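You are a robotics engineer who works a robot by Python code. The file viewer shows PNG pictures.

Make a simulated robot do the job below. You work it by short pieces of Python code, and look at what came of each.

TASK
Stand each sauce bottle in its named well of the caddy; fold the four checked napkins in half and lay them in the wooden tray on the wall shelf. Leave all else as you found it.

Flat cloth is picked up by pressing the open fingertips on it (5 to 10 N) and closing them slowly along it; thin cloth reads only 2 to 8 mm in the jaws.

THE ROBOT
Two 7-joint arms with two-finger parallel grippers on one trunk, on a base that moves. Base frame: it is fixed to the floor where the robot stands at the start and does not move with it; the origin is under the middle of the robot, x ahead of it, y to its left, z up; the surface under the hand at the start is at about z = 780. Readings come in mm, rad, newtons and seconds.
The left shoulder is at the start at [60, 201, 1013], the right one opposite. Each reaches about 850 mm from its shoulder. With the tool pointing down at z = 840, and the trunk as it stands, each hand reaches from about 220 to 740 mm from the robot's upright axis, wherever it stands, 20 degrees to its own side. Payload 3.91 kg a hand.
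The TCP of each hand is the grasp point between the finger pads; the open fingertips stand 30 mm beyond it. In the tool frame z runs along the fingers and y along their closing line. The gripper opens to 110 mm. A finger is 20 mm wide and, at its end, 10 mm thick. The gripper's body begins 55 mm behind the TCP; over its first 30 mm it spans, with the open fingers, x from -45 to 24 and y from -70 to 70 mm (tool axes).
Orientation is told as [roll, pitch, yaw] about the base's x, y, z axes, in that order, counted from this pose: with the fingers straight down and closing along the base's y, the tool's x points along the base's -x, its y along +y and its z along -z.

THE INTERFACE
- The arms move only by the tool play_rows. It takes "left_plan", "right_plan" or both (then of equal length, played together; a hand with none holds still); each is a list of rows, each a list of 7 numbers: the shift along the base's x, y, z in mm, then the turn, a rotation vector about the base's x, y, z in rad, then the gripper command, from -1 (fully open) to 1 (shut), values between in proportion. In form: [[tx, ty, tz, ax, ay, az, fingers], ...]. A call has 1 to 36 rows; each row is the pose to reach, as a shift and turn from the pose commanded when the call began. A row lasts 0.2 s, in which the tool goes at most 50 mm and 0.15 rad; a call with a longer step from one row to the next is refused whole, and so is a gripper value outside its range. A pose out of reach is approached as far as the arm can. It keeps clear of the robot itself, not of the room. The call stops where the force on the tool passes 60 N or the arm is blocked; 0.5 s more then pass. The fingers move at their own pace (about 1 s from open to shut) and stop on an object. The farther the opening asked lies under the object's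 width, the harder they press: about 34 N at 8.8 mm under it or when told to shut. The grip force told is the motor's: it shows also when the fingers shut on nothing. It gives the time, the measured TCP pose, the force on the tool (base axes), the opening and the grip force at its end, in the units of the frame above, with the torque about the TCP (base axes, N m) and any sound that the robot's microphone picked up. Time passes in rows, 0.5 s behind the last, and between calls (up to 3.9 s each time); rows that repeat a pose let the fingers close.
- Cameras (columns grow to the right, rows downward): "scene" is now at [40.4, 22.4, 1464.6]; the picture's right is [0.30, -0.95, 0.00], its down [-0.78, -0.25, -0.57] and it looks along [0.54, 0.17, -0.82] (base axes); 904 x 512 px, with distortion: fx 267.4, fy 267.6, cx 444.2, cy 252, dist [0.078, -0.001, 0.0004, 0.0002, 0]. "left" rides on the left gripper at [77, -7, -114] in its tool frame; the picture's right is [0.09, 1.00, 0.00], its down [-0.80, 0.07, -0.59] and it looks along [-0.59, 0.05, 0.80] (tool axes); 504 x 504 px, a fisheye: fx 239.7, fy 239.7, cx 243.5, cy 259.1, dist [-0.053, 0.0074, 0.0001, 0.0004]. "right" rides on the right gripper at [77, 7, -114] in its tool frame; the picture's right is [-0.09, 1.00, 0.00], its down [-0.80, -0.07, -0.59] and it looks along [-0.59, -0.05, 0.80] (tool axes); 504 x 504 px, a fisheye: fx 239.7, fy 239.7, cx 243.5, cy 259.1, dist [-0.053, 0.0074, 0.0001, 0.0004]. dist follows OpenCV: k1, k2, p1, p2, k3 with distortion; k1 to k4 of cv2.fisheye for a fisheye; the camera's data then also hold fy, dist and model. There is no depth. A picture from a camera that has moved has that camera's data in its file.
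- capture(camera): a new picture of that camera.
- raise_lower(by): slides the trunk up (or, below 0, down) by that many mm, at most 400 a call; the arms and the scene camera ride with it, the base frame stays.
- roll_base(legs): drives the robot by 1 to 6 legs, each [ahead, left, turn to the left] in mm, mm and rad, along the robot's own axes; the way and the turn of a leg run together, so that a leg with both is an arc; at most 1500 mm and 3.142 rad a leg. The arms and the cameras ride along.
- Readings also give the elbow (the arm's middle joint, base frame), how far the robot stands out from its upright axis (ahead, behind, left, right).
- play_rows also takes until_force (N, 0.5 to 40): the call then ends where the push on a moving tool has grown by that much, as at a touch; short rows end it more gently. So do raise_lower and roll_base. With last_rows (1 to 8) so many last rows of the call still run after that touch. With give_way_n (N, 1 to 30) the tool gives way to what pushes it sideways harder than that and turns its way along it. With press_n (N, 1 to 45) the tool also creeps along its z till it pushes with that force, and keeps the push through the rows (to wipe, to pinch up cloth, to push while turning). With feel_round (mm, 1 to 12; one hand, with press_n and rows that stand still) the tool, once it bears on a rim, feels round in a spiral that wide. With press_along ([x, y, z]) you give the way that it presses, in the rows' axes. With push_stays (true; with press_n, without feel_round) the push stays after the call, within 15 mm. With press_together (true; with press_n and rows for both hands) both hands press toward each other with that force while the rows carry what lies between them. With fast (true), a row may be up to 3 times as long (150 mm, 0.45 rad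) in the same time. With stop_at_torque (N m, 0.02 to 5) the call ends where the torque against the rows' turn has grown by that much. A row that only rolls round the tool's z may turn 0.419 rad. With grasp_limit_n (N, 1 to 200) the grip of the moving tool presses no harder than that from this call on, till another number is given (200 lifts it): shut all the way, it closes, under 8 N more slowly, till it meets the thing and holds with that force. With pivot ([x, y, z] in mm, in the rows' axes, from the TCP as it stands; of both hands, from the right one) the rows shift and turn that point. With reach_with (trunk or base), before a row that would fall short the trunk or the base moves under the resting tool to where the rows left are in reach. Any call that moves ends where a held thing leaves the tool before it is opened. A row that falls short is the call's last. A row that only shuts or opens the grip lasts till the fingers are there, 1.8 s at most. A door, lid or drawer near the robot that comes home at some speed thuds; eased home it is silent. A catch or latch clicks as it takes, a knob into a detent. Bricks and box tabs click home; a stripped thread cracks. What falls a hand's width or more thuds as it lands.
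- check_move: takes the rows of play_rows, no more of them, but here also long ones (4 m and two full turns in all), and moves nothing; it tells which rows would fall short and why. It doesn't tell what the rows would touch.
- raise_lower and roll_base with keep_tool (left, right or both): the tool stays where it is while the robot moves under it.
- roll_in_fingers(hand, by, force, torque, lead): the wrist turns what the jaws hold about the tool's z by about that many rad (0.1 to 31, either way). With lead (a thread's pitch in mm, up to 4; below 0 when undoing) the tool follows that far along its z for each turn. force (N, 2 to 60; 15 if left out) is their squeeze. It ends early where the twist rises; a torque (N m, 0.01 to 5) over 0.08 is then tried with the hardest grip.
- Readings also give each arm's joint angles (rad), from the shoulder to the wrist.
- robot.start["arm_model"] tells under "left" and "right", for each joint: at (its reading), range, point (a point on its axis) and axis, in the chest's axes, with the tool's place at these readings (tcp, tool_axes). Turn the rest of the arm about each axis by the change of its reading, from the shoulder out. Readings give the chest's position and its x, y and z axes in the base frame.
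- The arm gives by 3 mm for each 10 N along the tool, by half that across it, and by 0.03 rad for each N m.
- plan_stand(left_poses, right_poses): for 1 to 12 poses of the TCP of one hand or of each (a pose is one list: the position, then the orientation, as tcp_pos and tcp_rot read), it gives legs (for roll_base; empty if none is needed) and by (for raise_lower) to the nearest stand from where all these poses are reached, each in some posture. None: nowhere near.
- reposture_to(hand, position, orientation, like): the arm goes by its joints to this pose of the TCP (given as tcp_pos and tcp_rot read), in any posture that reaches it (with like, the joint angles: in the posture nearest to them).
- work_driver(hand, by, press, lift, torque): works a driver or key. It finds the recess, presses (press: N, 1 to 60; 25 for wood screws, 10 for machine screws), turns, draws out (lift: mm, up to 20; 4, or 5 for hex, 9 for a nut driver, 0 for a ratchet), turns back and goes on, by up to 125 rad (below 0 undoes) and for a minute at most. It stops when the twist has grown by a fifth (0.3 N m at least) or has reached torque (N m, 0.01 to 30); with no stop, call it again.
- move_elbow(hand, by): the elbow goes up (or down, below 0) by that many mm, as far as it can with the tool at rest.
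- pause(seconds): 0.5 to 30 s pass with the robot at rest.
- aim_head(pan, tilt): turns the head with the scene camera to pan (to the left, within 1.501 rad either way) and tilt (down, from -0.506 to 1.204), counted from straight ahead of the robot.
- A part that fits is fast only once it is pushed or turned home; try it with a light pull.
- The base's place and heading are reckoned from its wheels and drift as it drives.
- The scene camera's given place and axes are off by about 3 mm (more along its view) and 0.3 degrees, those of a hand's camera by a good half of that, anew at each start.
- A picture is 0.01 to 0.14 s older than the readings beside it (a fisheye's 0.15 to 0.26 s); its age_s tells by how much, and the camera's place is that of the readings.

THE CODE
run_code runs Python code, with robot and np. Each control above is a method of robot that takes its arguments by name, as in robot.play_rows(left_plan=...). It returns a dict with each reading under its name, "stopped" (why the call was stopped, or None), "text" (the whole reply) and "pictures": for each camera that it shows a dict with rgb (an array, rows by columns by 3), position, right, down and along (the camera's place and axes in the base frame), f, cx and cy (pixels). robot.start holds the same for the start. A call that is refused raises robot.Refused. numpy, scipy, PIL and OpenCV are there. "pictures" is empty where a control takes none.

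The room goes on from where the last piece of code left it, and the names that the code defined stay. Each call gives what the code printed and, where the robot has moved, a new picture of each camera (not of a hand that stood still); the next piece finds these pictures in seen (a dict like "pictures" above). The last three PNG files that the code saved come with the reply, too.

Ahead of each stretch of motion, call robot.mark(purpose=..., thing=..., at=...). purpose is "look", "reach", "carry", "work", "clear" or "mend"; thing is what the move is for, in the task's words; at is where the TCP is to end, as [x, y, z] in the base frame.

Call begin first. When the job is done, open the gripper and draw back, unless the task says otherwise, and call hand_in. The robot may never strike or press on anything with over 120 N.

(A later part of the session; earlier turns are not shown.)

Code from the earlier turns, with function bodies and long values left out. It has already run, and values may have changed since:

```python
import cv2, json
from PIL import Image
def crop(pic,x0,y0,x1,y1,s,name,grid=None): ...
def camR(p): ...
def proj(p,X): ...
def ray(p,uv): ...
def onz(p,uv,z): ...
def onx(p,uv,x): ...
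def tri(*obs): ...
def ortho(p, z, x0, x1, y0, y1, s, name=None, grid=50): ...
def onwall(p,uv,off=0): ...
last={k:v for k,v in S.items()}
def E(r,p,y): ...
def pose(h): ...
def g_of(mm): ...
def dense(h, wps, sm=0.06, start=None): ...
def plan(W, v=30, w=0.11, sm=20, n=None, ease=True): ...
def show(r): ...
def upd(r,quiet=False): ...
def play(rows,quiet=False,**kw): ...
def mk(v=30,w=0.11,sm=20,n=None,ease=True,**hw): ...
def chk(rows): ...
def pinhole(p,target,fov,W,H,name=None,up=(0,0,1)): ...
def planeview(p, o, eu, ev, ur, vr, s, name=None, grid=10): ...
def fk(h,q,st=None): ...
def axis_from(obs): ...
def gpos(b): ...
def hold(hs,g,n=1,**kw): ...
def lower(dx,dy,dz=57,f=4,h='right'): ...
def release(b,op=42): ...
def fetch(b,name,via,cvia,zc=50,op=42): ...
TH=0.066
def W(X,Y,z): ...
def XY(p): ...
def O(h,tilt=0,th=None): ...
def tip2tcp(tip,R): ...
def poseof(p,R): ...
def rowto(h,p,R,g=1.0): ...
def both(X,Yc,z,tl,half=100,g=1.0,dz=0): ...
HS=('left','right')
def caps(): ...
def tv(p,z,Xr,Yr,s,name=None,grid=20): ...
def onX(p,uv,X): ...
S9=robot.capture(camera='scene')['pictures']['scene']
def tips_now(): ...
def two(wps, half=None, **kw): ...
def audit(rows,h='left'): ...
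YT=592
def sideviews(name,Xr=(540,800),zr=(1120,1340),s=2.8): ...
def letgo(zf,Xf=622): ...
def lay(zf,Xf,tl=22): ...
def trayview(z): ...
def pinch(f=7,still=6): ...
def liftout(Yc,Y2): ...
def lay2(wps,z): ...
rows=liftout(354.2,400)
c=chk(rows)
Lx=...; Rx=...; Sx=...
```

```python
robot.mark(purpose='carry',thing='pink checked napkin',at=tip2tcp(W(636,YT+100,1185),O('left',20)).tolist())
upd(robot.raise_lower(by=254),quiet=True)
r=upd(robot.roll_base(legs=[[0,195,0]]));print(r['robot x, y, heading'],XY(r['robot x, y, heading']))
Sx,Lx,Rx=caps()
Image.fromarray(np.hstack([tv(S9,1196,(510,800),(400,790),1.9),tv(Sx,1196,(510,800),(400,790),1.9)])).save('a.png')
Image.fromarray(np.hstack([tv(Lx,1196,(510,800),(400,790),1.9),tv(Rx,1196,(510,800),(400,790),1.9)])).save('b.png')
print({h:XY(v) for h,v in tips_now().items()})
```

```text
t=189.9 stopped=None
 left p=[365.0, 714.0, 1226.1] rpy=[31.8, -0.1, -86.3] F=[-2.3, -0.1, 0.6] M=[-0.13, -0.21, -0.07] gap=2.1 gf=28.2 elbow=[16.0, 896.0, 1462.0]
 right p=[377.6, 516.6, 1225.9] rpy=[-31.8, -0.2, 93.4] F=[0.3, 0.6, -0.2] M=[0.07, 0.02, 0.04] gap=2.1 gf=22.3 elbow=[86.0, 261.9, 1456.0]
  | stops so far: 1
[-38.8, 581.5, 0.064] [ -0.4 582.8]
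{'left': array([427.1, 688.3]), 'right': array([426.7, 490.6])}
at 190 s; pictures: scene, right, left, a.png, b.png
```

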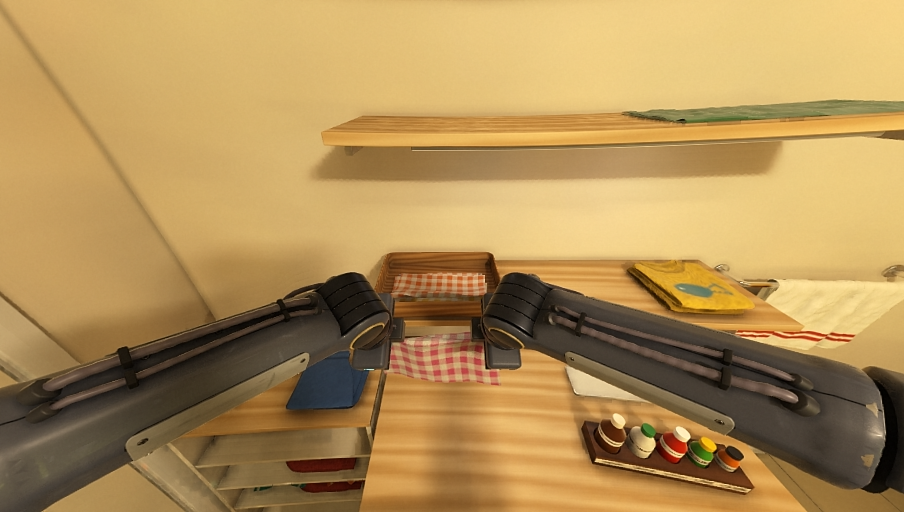

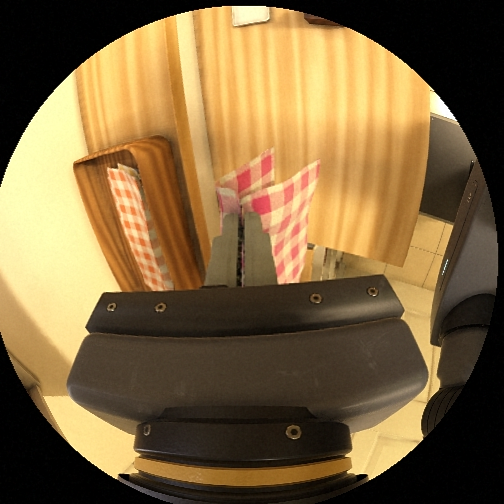

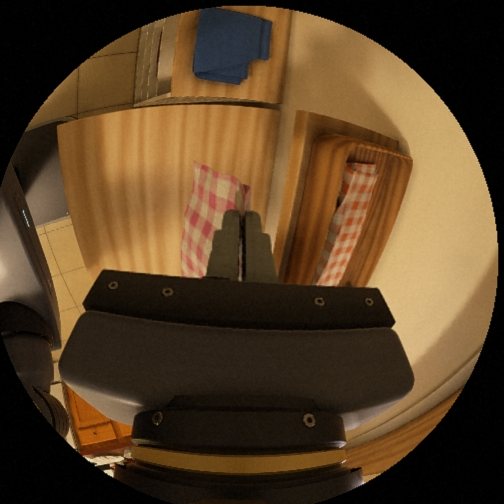

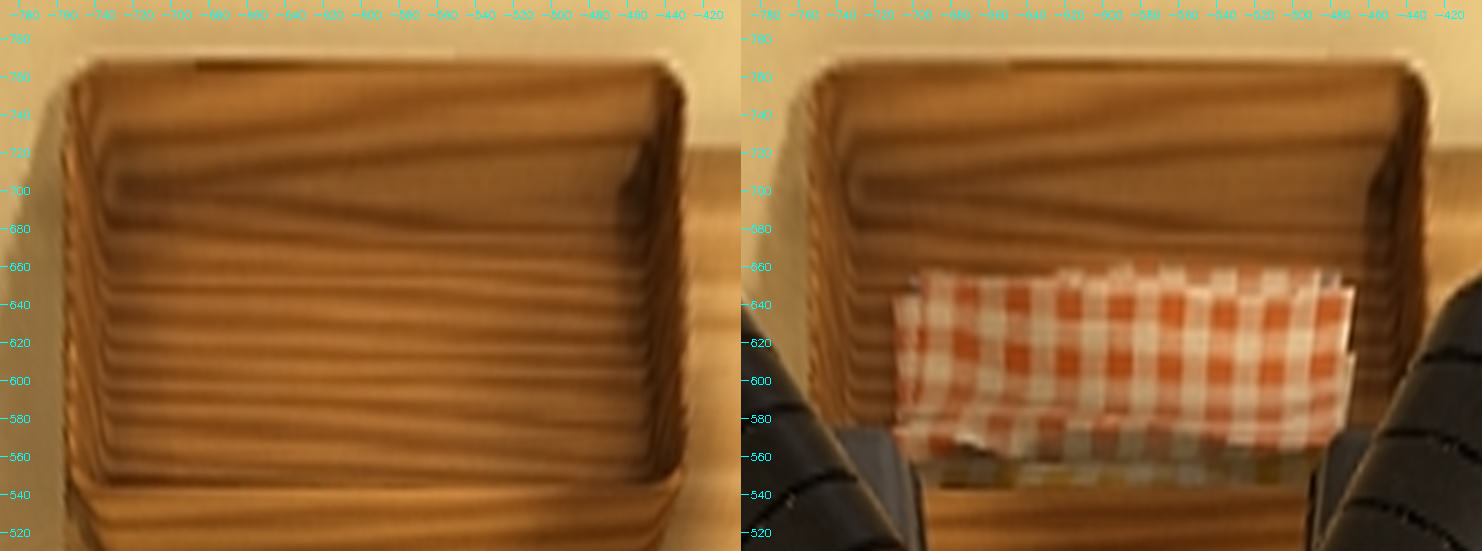

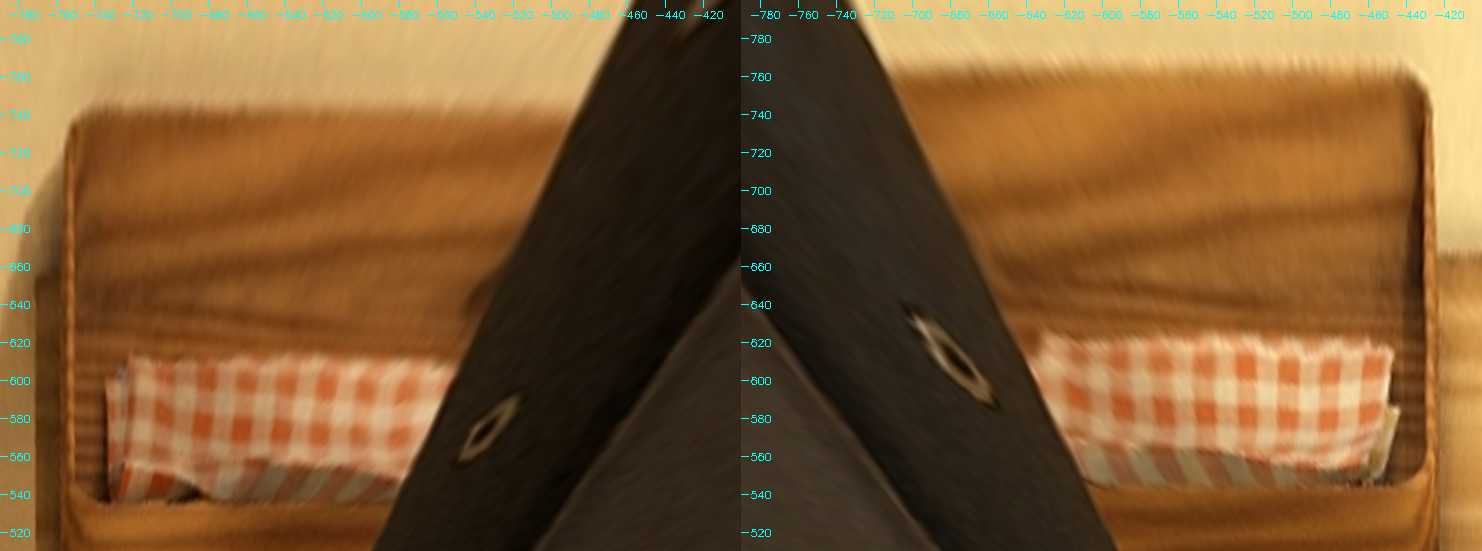

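```python
YP=595
rows=two([(440,592,1285,48),(495,YP,1332,60),(680,YP,1326,61),(731,YP,1282,46)],v=32,sm=16)
c=chk(rows)
if 'every row is in reach' in c['text']:
    r=play(rows)
    Sx,Lx,Rx=sideviews('a.png');crop(Sx,350,190,550,330,6,'b.png')
```

```text
every row is in reach
t=193.4 stopped=None
 left p=[662.4, 738.8, 1302.8] rpy=[45.9, -0.1, -86.5] F=[-3.0, 0.2, 0.8] M=[-0.11, -0.21, -0.11] gap=2.1 gf=27.3 elbow=[228.0, 849.0, 1392.0]
 right p=[675.2, 541.9, 1302.5] rpy=[-45.9, -0.1, 93.5] F=[0.2, 0.3, -0.1] M=[0.06, -0.01, 0.07] gap=2.1 gf=23.2 elbow=[288.0, 347.0, 1362.0]
  | left joints allow a turn about the tool's z of: [1.92, -4.189]
  | right joints allow a turn about the tool's z of: [4.014, -1.92]
  | stops so far: 1
at 193 s; pictures: scene, right, left, a.png, b.png
```

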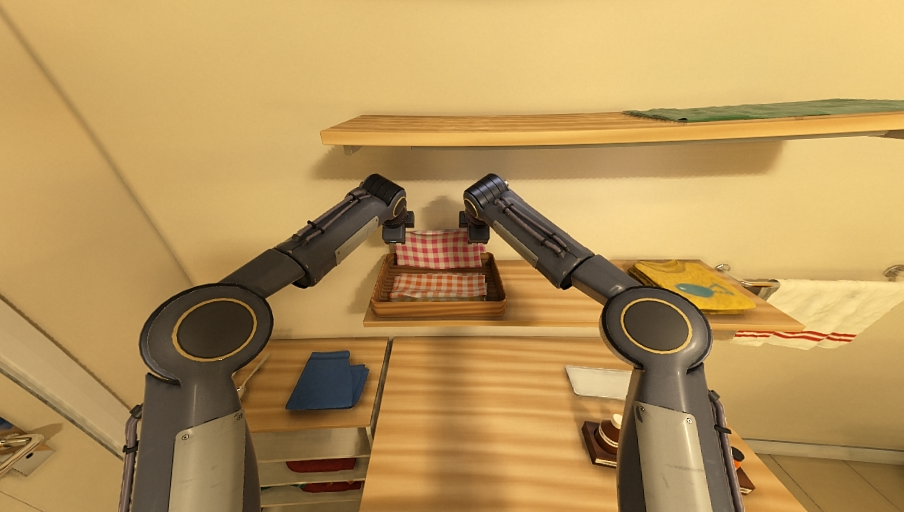

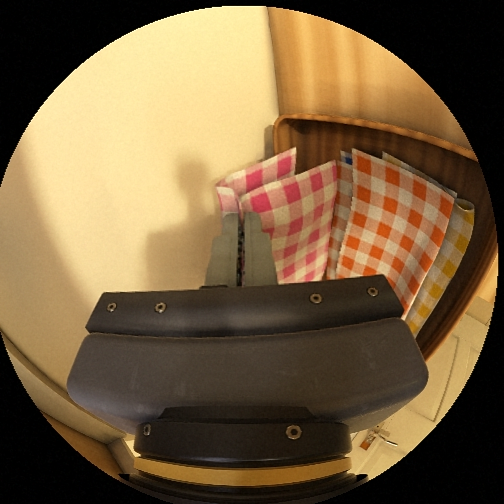

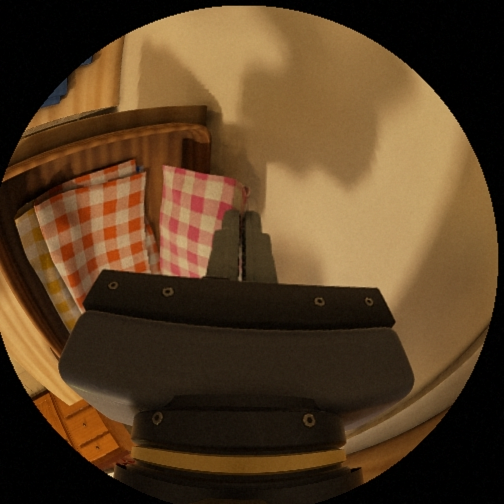

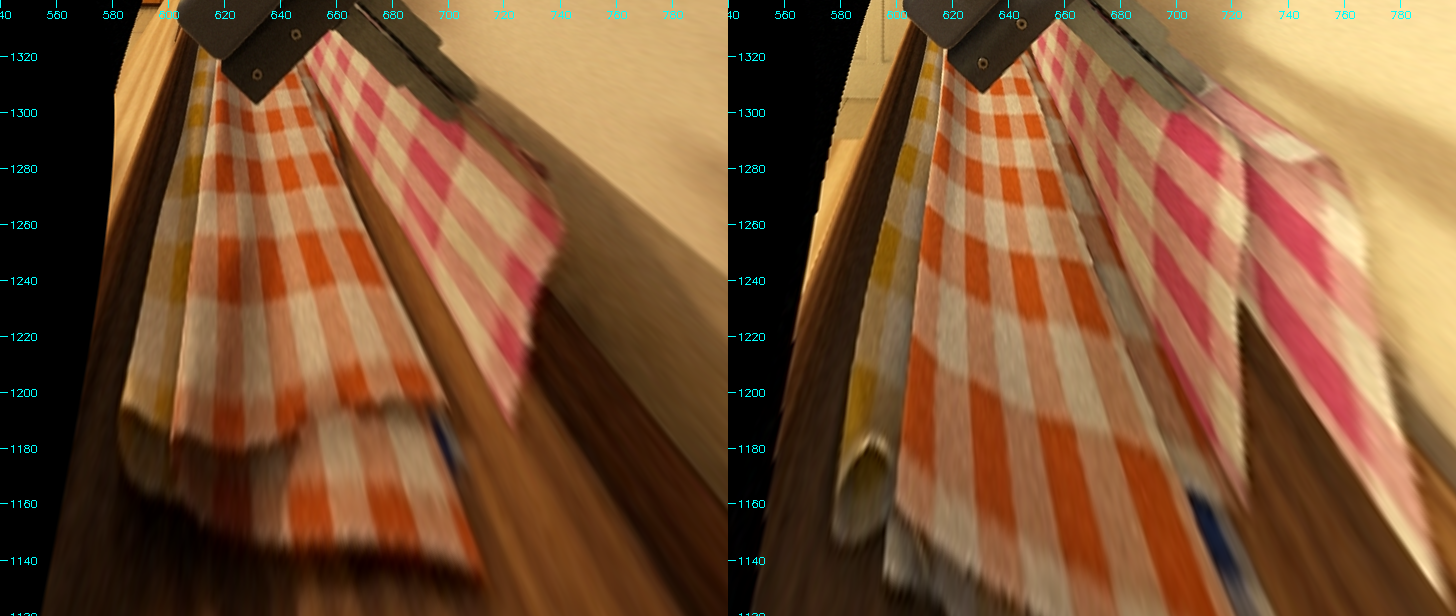

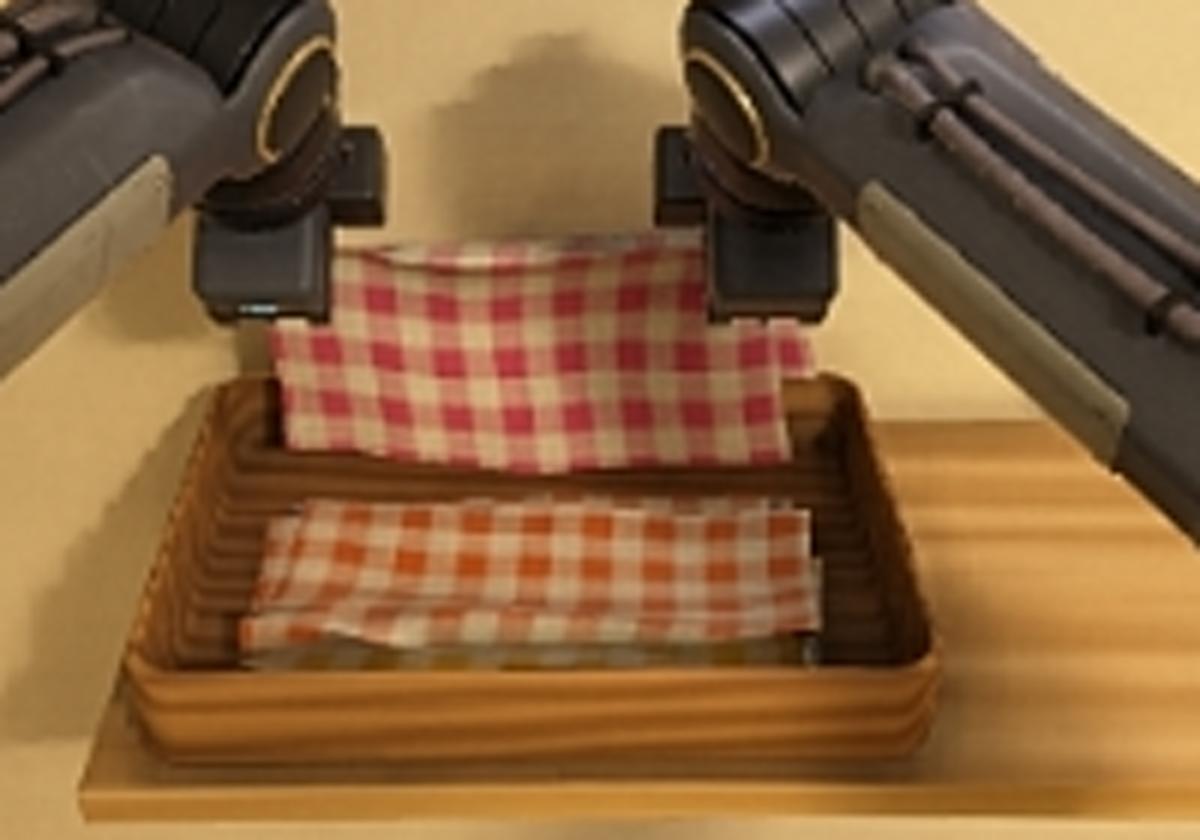

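```python
for nme,o in [('near right',((Sx,[481.8,266.5]),(Rx,[336,160]))),('far right',((Sx,[485.8,252.5]),(Rx,[296,148]))),('near left',((Sx,[398,264.5]),(Lx,[164,166]))),
              ('orange top far right',((Sx,[484.7,274.8]),(Rx,[353,149]))),('orange fold right',((Sx,[486.3,294.5]),(Rx,[455,198]))),('orange fold left',((Sx,[390.3,293.5]),(Lx,[35,207])))]:
    p,e=tri(*o);print(nme,XY(p),p[2],e)
print({h:(XY(v),v[2].round(1)) for h,v in tips_now().items()})
```

```text
near right [713.5 465.8] 1177.8 [1.1, 1.1]
far right [733.8 453.6] 1213.5 [0.6, 0.6]
near left [728.5 713.8] 1175.5 [0.6, 0.6]
orange top far right [706.6 456.2] 1152.5 [1.2, 1.2]
orange fold right [599.3 467.8] 1168.5 [1.0, 1.0]
orange fold left [600.4 715.1] 1172.4 [1.1, 1.1]
{'left': (array([731.2, 693.4]), np.float64(1281.9)), 'right': (array([731. , 496.1]), np.float64(1281.6))}
at 193 s; pictures: none, as the robot has not moved
```

```python
Sx,Lx,Rx=lay2([(742,YP,1270,44),(733,YP,1249,40),(686,YP,1210,30),(642,YP,1184,21),(626,YP,1186,17)],1158)
```

```text
t=197.8 stopped=None
 left p=[570.0, 732.5, 1214.7] rpy=[17.2, 0.1, -86.0] F=[-1.2, 0.3, 0.6] M=[-0.1, -0.12, -0.04] gap=2.1 gf=28.0 elbow=[227.0, 865.0, 1389.0]
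 right p=[582.5, 535.8, 1214.6] rpy=[-17.2, -0.3, 94.3] F=[0.5, 0.0, -0.1] M=[0.06, 0.05, 0.03] gap=2.1 gf=23.3 elbow=[291.0, 325.0, 1355.0]
  | left joints allow a turn about the tool's z of: [2.094, -4.363]
  | right joints allow a turn about the tool's z of: [4.014, -2.094]
  | stops so far: 1
at 198 s; pictures: scene, right, left, b.png, a.png
```

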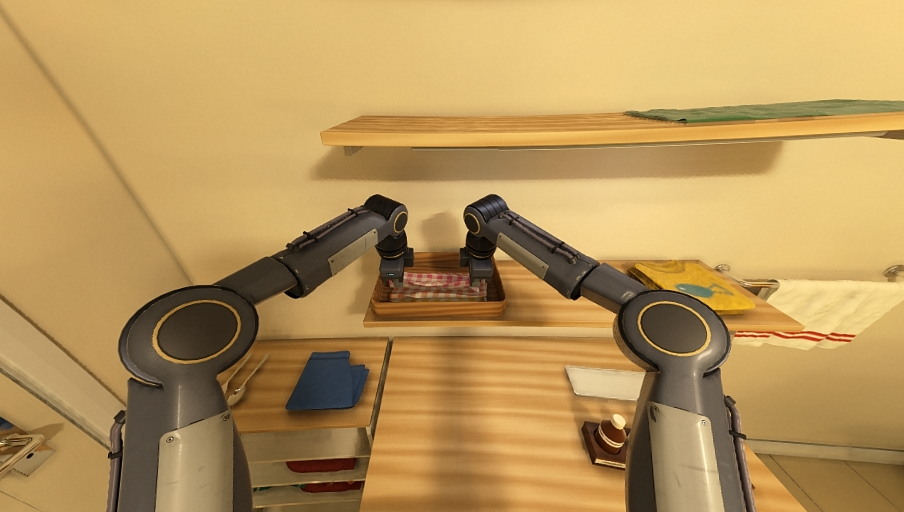

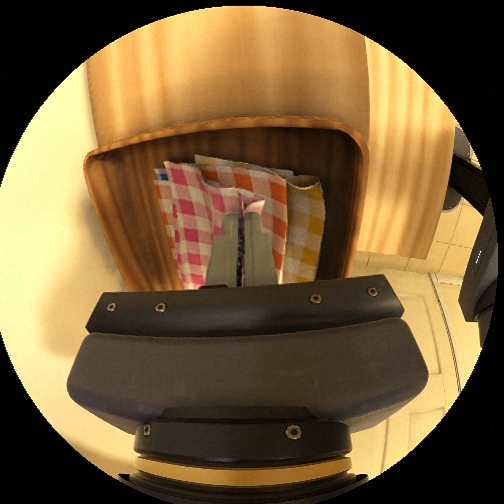

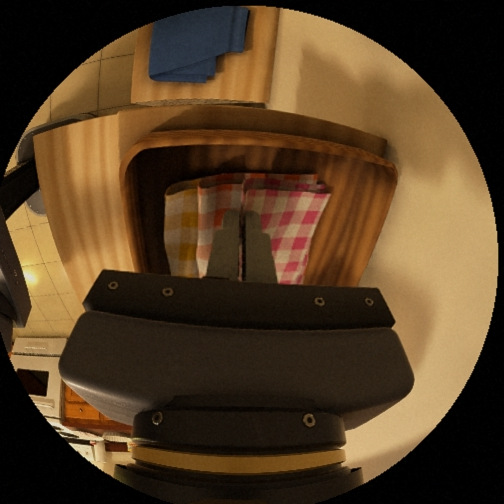

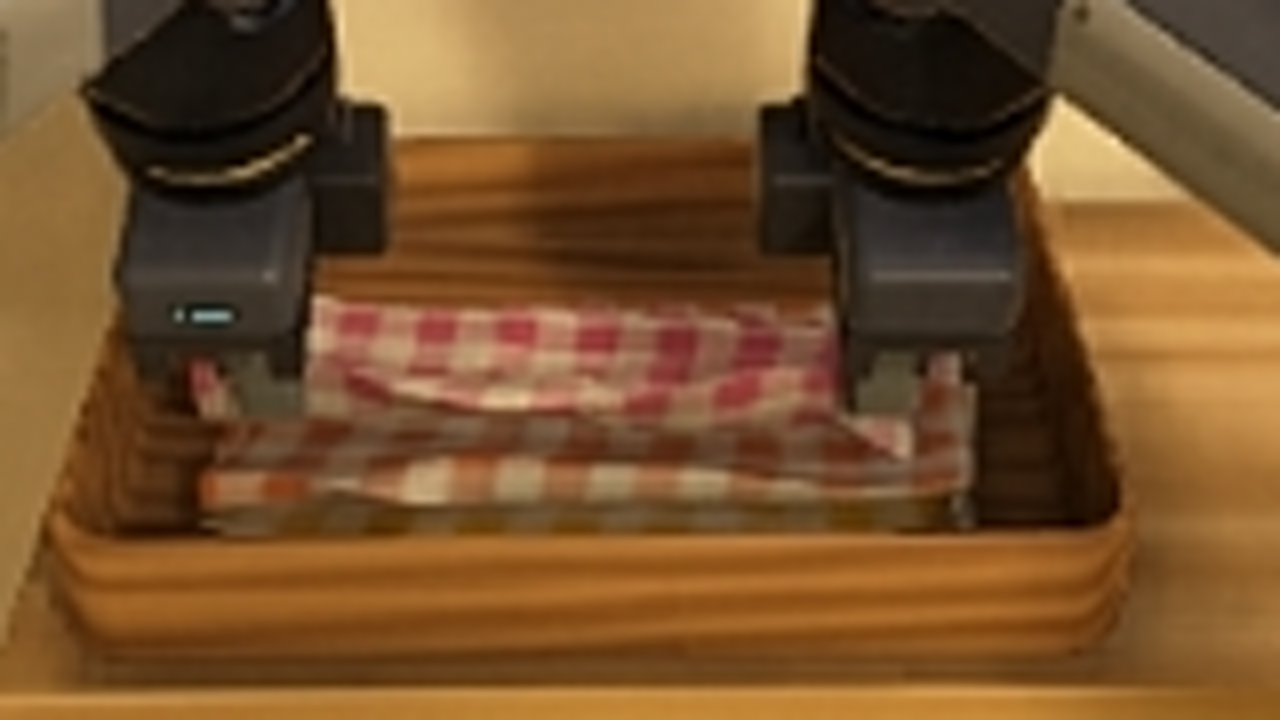

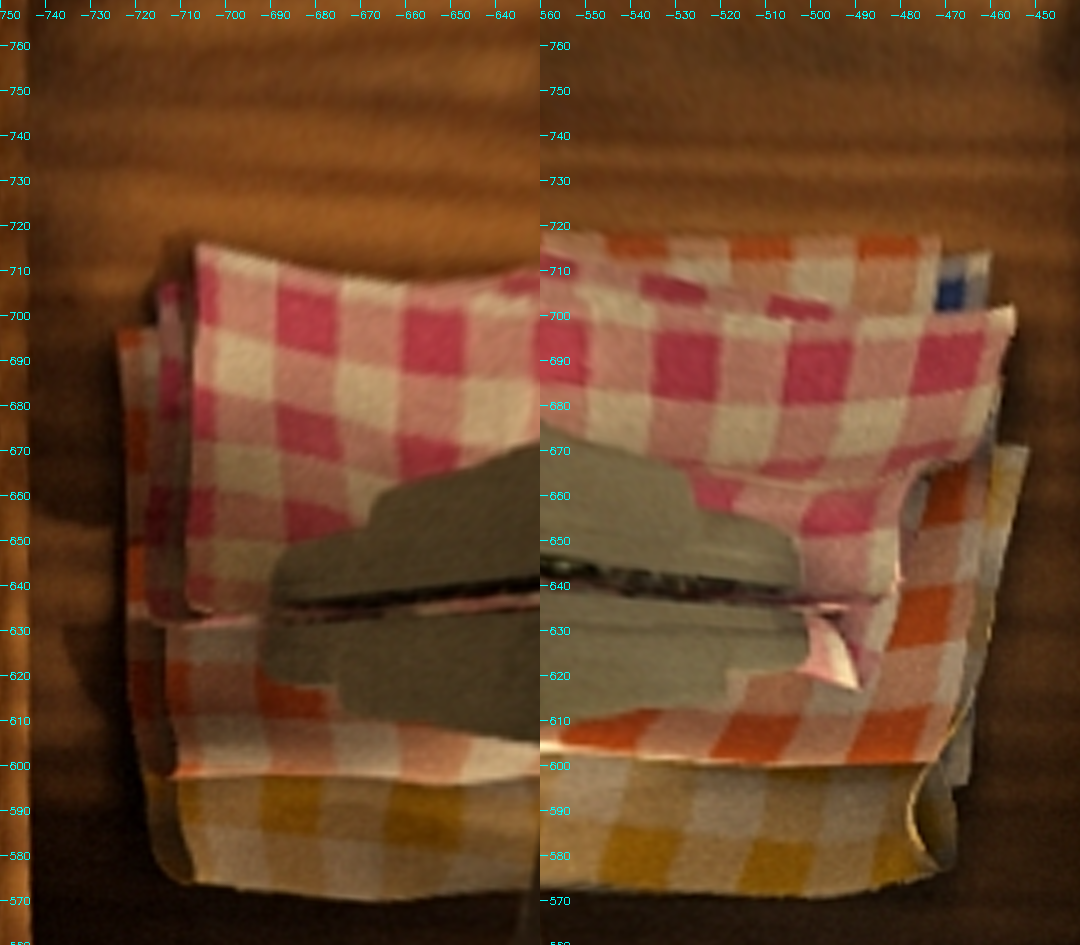

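```python
play(two([(610,YP,1185,14)],v=8,n=3,ease=False,sm=0),quiet=True)
robot.mark(purpose='clear',thing='folded pink napkin in the tray',at=tip2tcp(W(520,YP+100,1240),O('left',14)).tolist())
hold(HS,g_of(18),quiet=True)
r=play(two([(593,YP,1188,12),(586,YP,1208,12),(578,YP,1230,14,g_of(26)),(520,YP,1240,15,g_of(52))],v=18,sm=5))
Sx,Lx,Rx=trayview(1165)
```

```text
t=203.7 stopped=None
 left p=[465.6, 726.5, 1268.5] rpy=[14.8, 0.0, -86.5] F=[-1.3, 0.5, 0.1] M=[-0.08, -0.15, -0.01] gap=52.8 gf=0.0 elbow=[146.0, 885.0, 1436.0]
 right p=[478.4, 529.0, 1269.3] rpy=[-15.1, -0.1, 93.9] F=[0.6, -0.1, -0.3] M=[0.01, 0.06, 0.01] gap=52.8 gf=0.1 elbow=[229.0, 288.0, 1404.0]
  | left joints allow a turn about the tool's z of: [2.269, -4.189]
  | right joints allow a turn about the tool's z of: [4.014, -2.269]
  | stops so far: 1
at 204 s; pictures: scene, right, left, a.png, b.png
```

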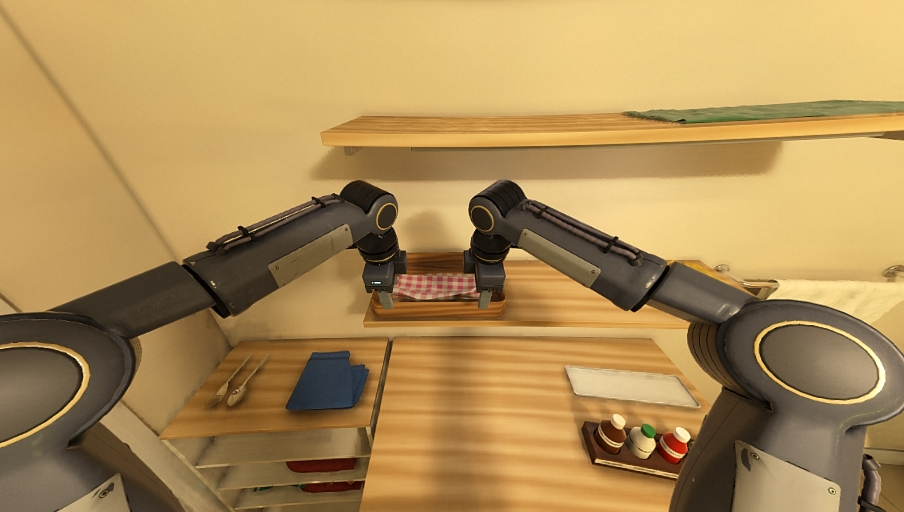

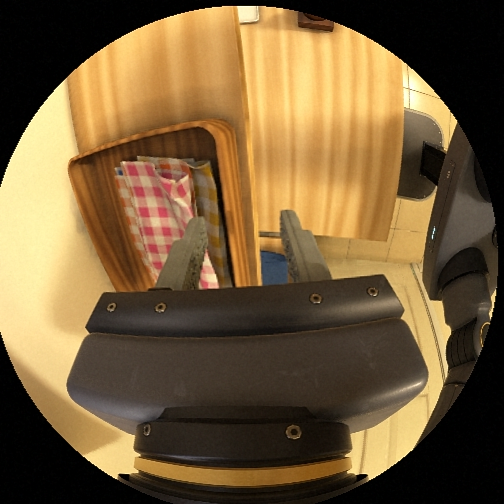

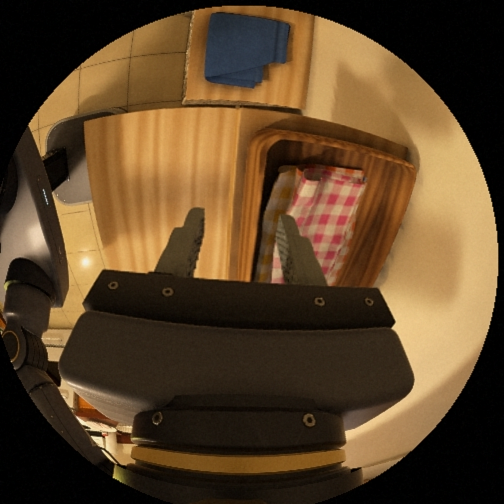

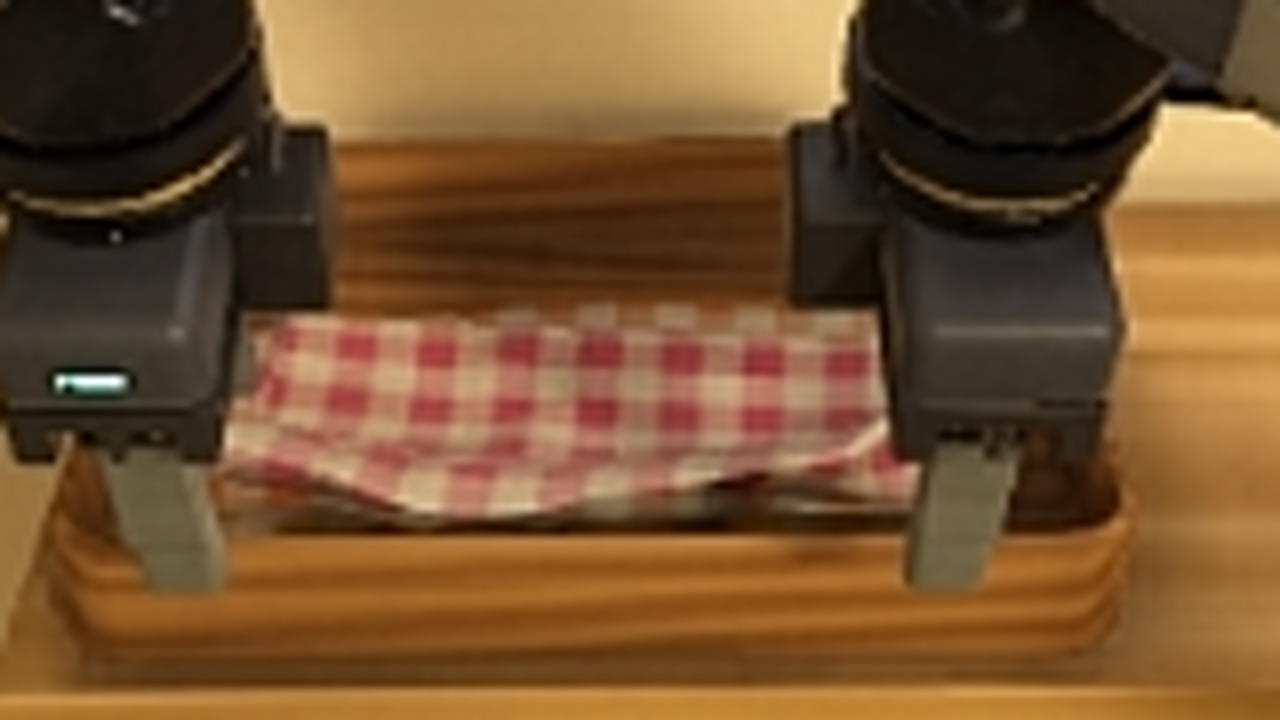

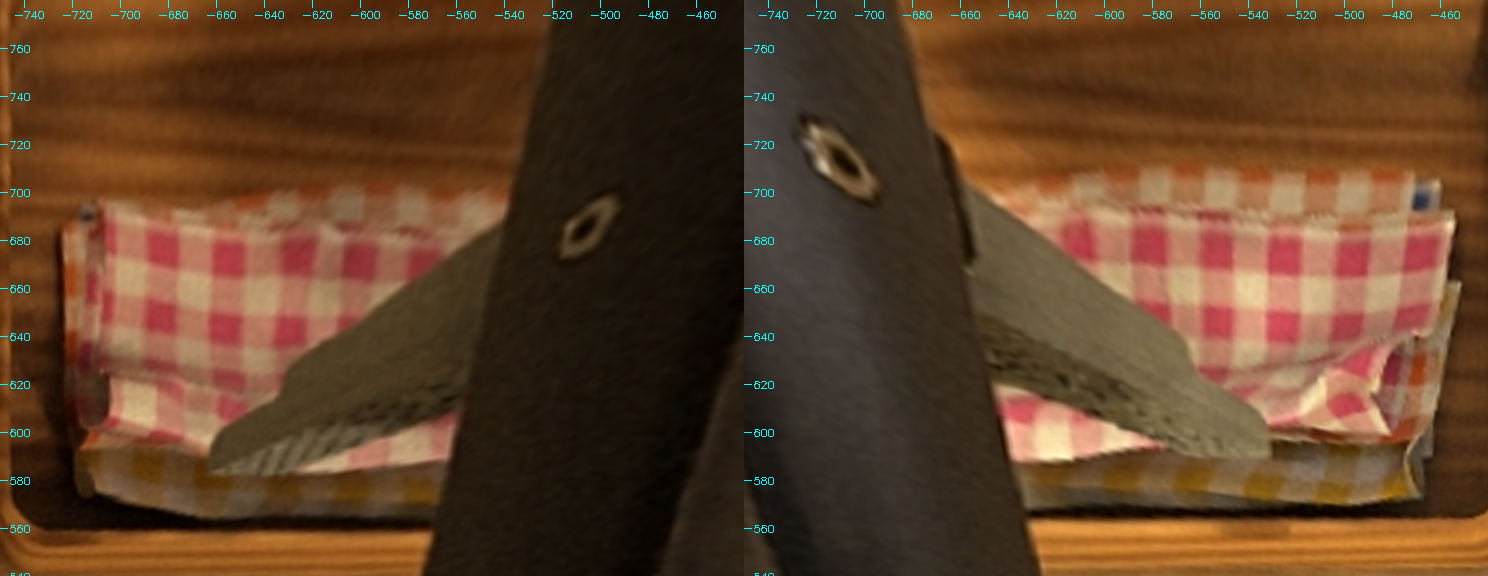

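```python
crop(Rx,105,140,235,295,7,'a.png',10);crop(Lx,250,150,380,290,7,'b.png',10);crop(Sx,385,262,495,312,13,'c.png',5)
print(Rx['position'],Lx['position'],Sx['position'])
```

```text
[ 447.1  449.5 1377.8] [ 424.7  800.6 1376.8] [  23.5  582.1 1630.6]
at 204 s; pictures: a.png, b.png, c.png
```

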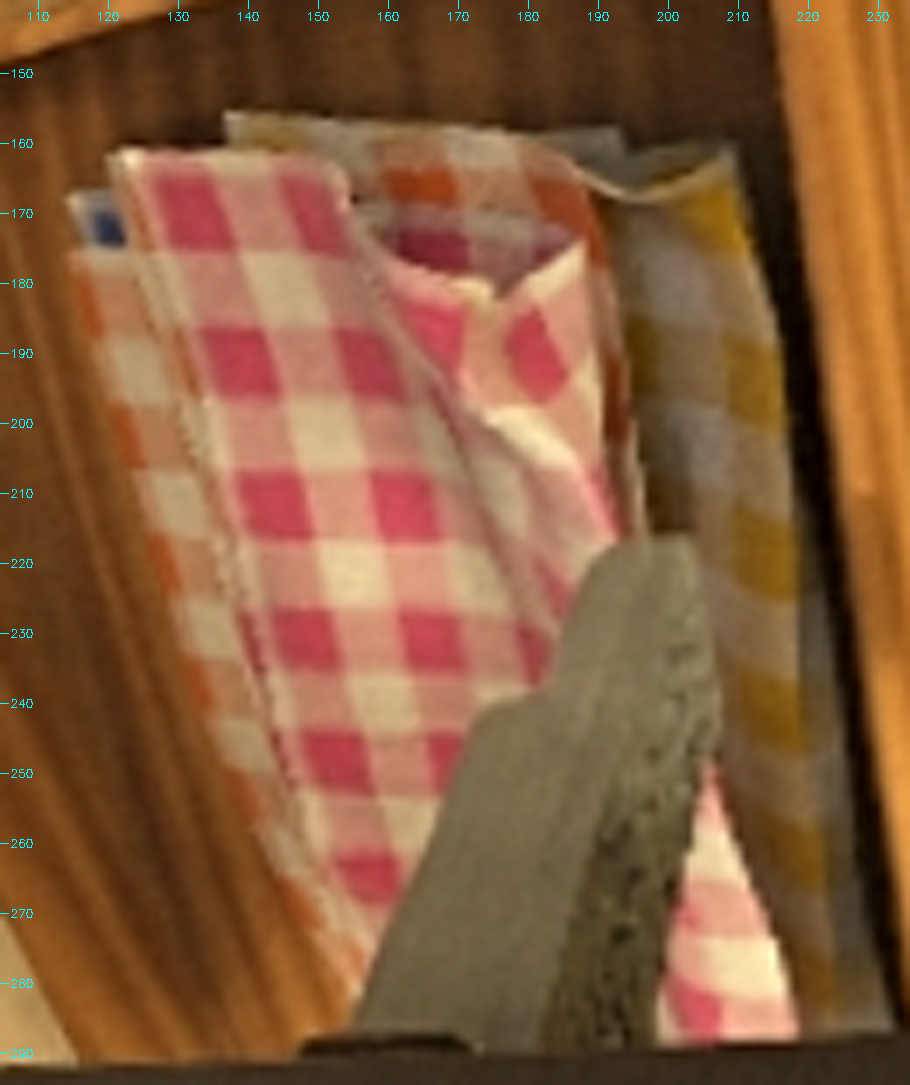

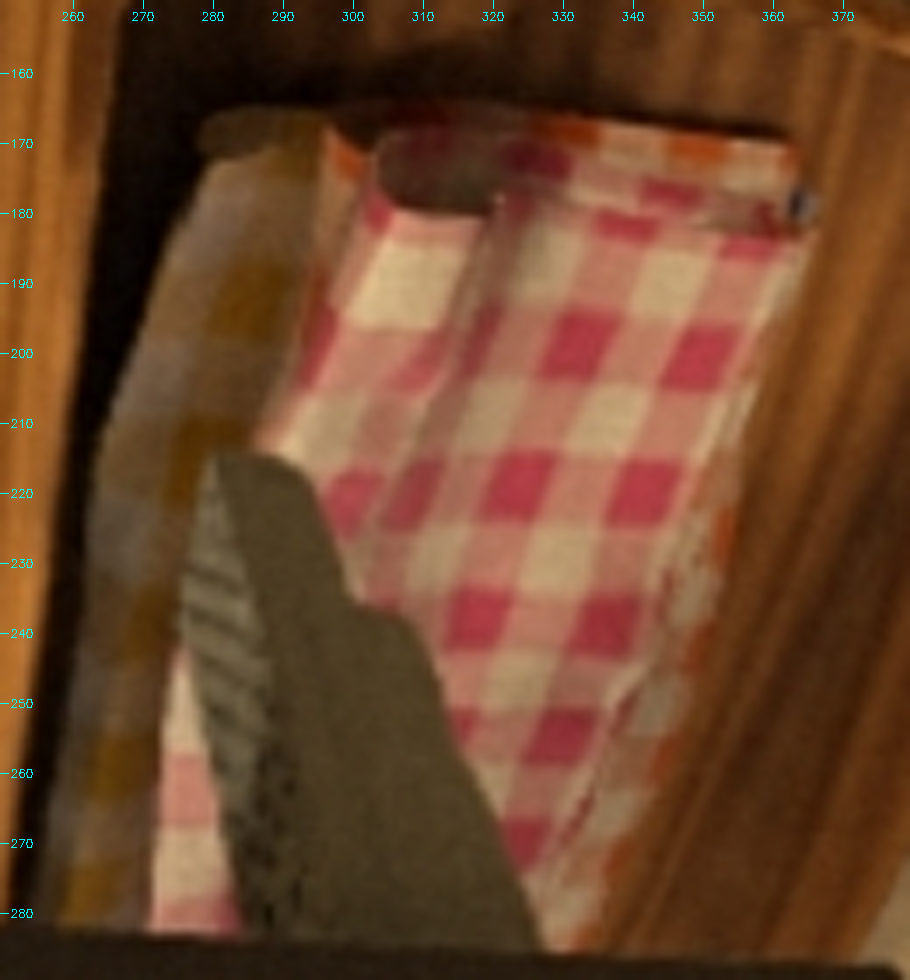

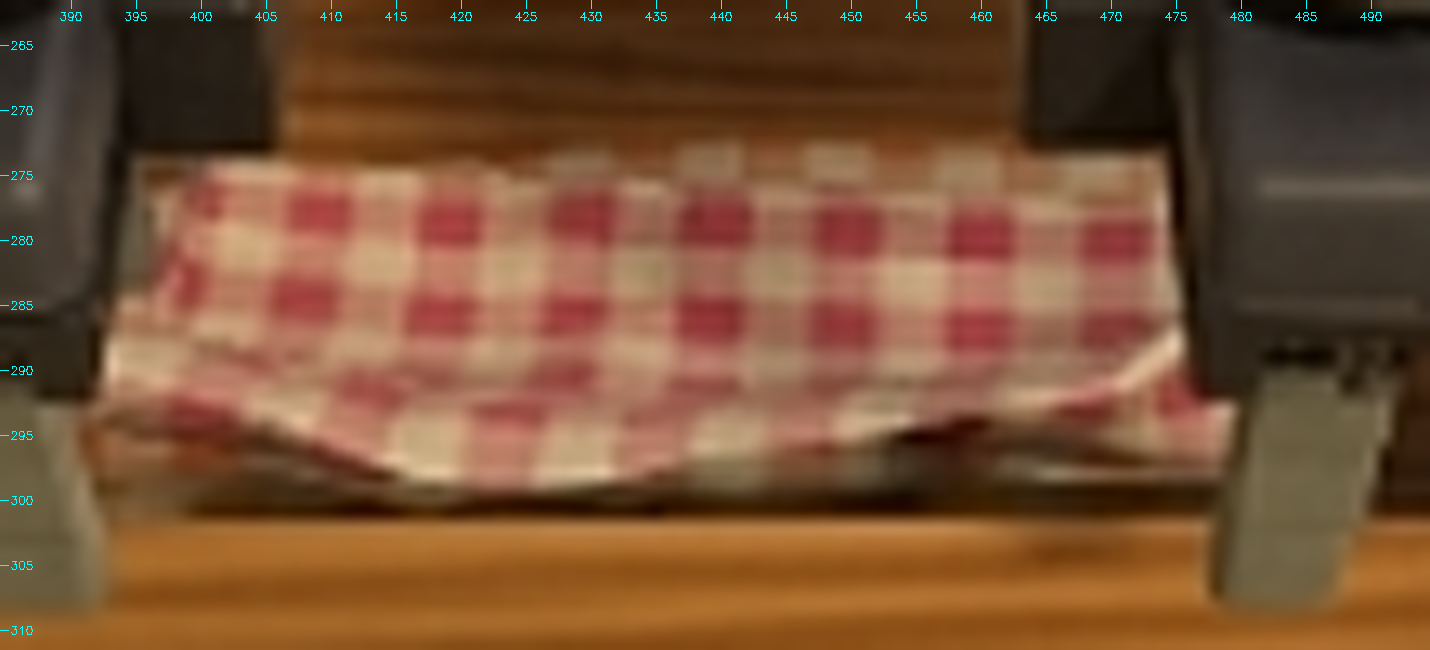

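```python
for nme,o in [('loop top right',((Sx,[474.8,287.5]),(Rx,[175,199]))),('pink check on loop front',((Sx,[475,292]),(Rx,[181,190]))),('fold corner right',((Sx,[479,296.5]),(Rx,[188,174]))),
              ('left white on loop',((Sx,[396,289]),(Lx,[308.5,190]))),('far left corner',((Sx,[400.5,274.3]),(Lx,[365,183]))),
              ('far check 2 right',((Sx,[470.3,280]),(Rx,[139,191.5]))),('2nd row check right',((Sx,[460,287]),(Rx,[161,212]))),('2nd row check left',((Sx,[408,284.8]),(Lx,[332,199])))]:
    p,e=tri(*o);print(nme,XY(p),p[2],e)
```

```text
loop top right [603.5 497.8] 1189.6 [0.9, 0.9]
pink check on loop front [606.6 495.7] 1171.5 [0.4, 0.4]
fold corner right [604.3 483.6] 1156.7 [0.9, 0.9]
left white on loop [598.5 700.4] 1188.1 [0.8, 0.8]
far left corner [703.8 705.4] 1157.1 [0.7, 0.7]
far check 2 right [682.2 500.4] 1153.0 [0.6, 0.6]
2nd row check right [656.7 532. ] 1149.0 [1.6, 1.6]
2nd row check left [656.5 678.3] 1155.2 [0.8, 0.8]
at 204 s; pictures: none, as the robot has not moved
```

```python
robot.mark(purpose='clear',thing='napkins in the wooden tray',at=tip2tcp(W(370,YP+150,1120),O('left',0)).tolist())
rows=two([(430,YP,1215,8,-1.0),(370,YP-5,1120,0,-1.0)],half=150,v=32,sm=18)
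c=chk(rows)
if 'every row is in reach' in c['text']:
    r=play(rows)
Sx,Lx,Rx=caps()
crop(Sx,360,240,520,330,8,'a.png');crop(Sx,555,350,785,505,5.5,'b.png')
Image.fromarray(np.hstack([tv(S9,1160,(540,800),(410,780),2),tv(Sx,1160,(540,800),(410,780),2)])).save('c.png')
```

```text
every row is in reach
t=206.0 stopped=None
 left p=[319.7, 762.4, 1150.3] rpy=[0.1, 0.4, -86.1] F=[0.2, 0.2, 0.0] M=[-0.03, 0.04, 0.01] gap=109.9 gf=0.0 elbow=[60.0, 907.0, 1454.0]
 right p=[339.2, 463.2, 1149.9] rpy=[-0.2, -0.2, 93.9] F=[0.3, -0.1, 0.0] M=[0.02, 0.05, 0.01] gap=109.9 gf=0.0 elbow=[143.0, 227.0, 1424.0]
  | left joints allow a turn about the tool's z of: [2.094, -4.014]
  | right joints allow a turn about the tool's z of: [4.014, -2.793]
  | stops so far: 1
at 206 s; pictures: scene, right, left, a.png, b.png, c.png
```

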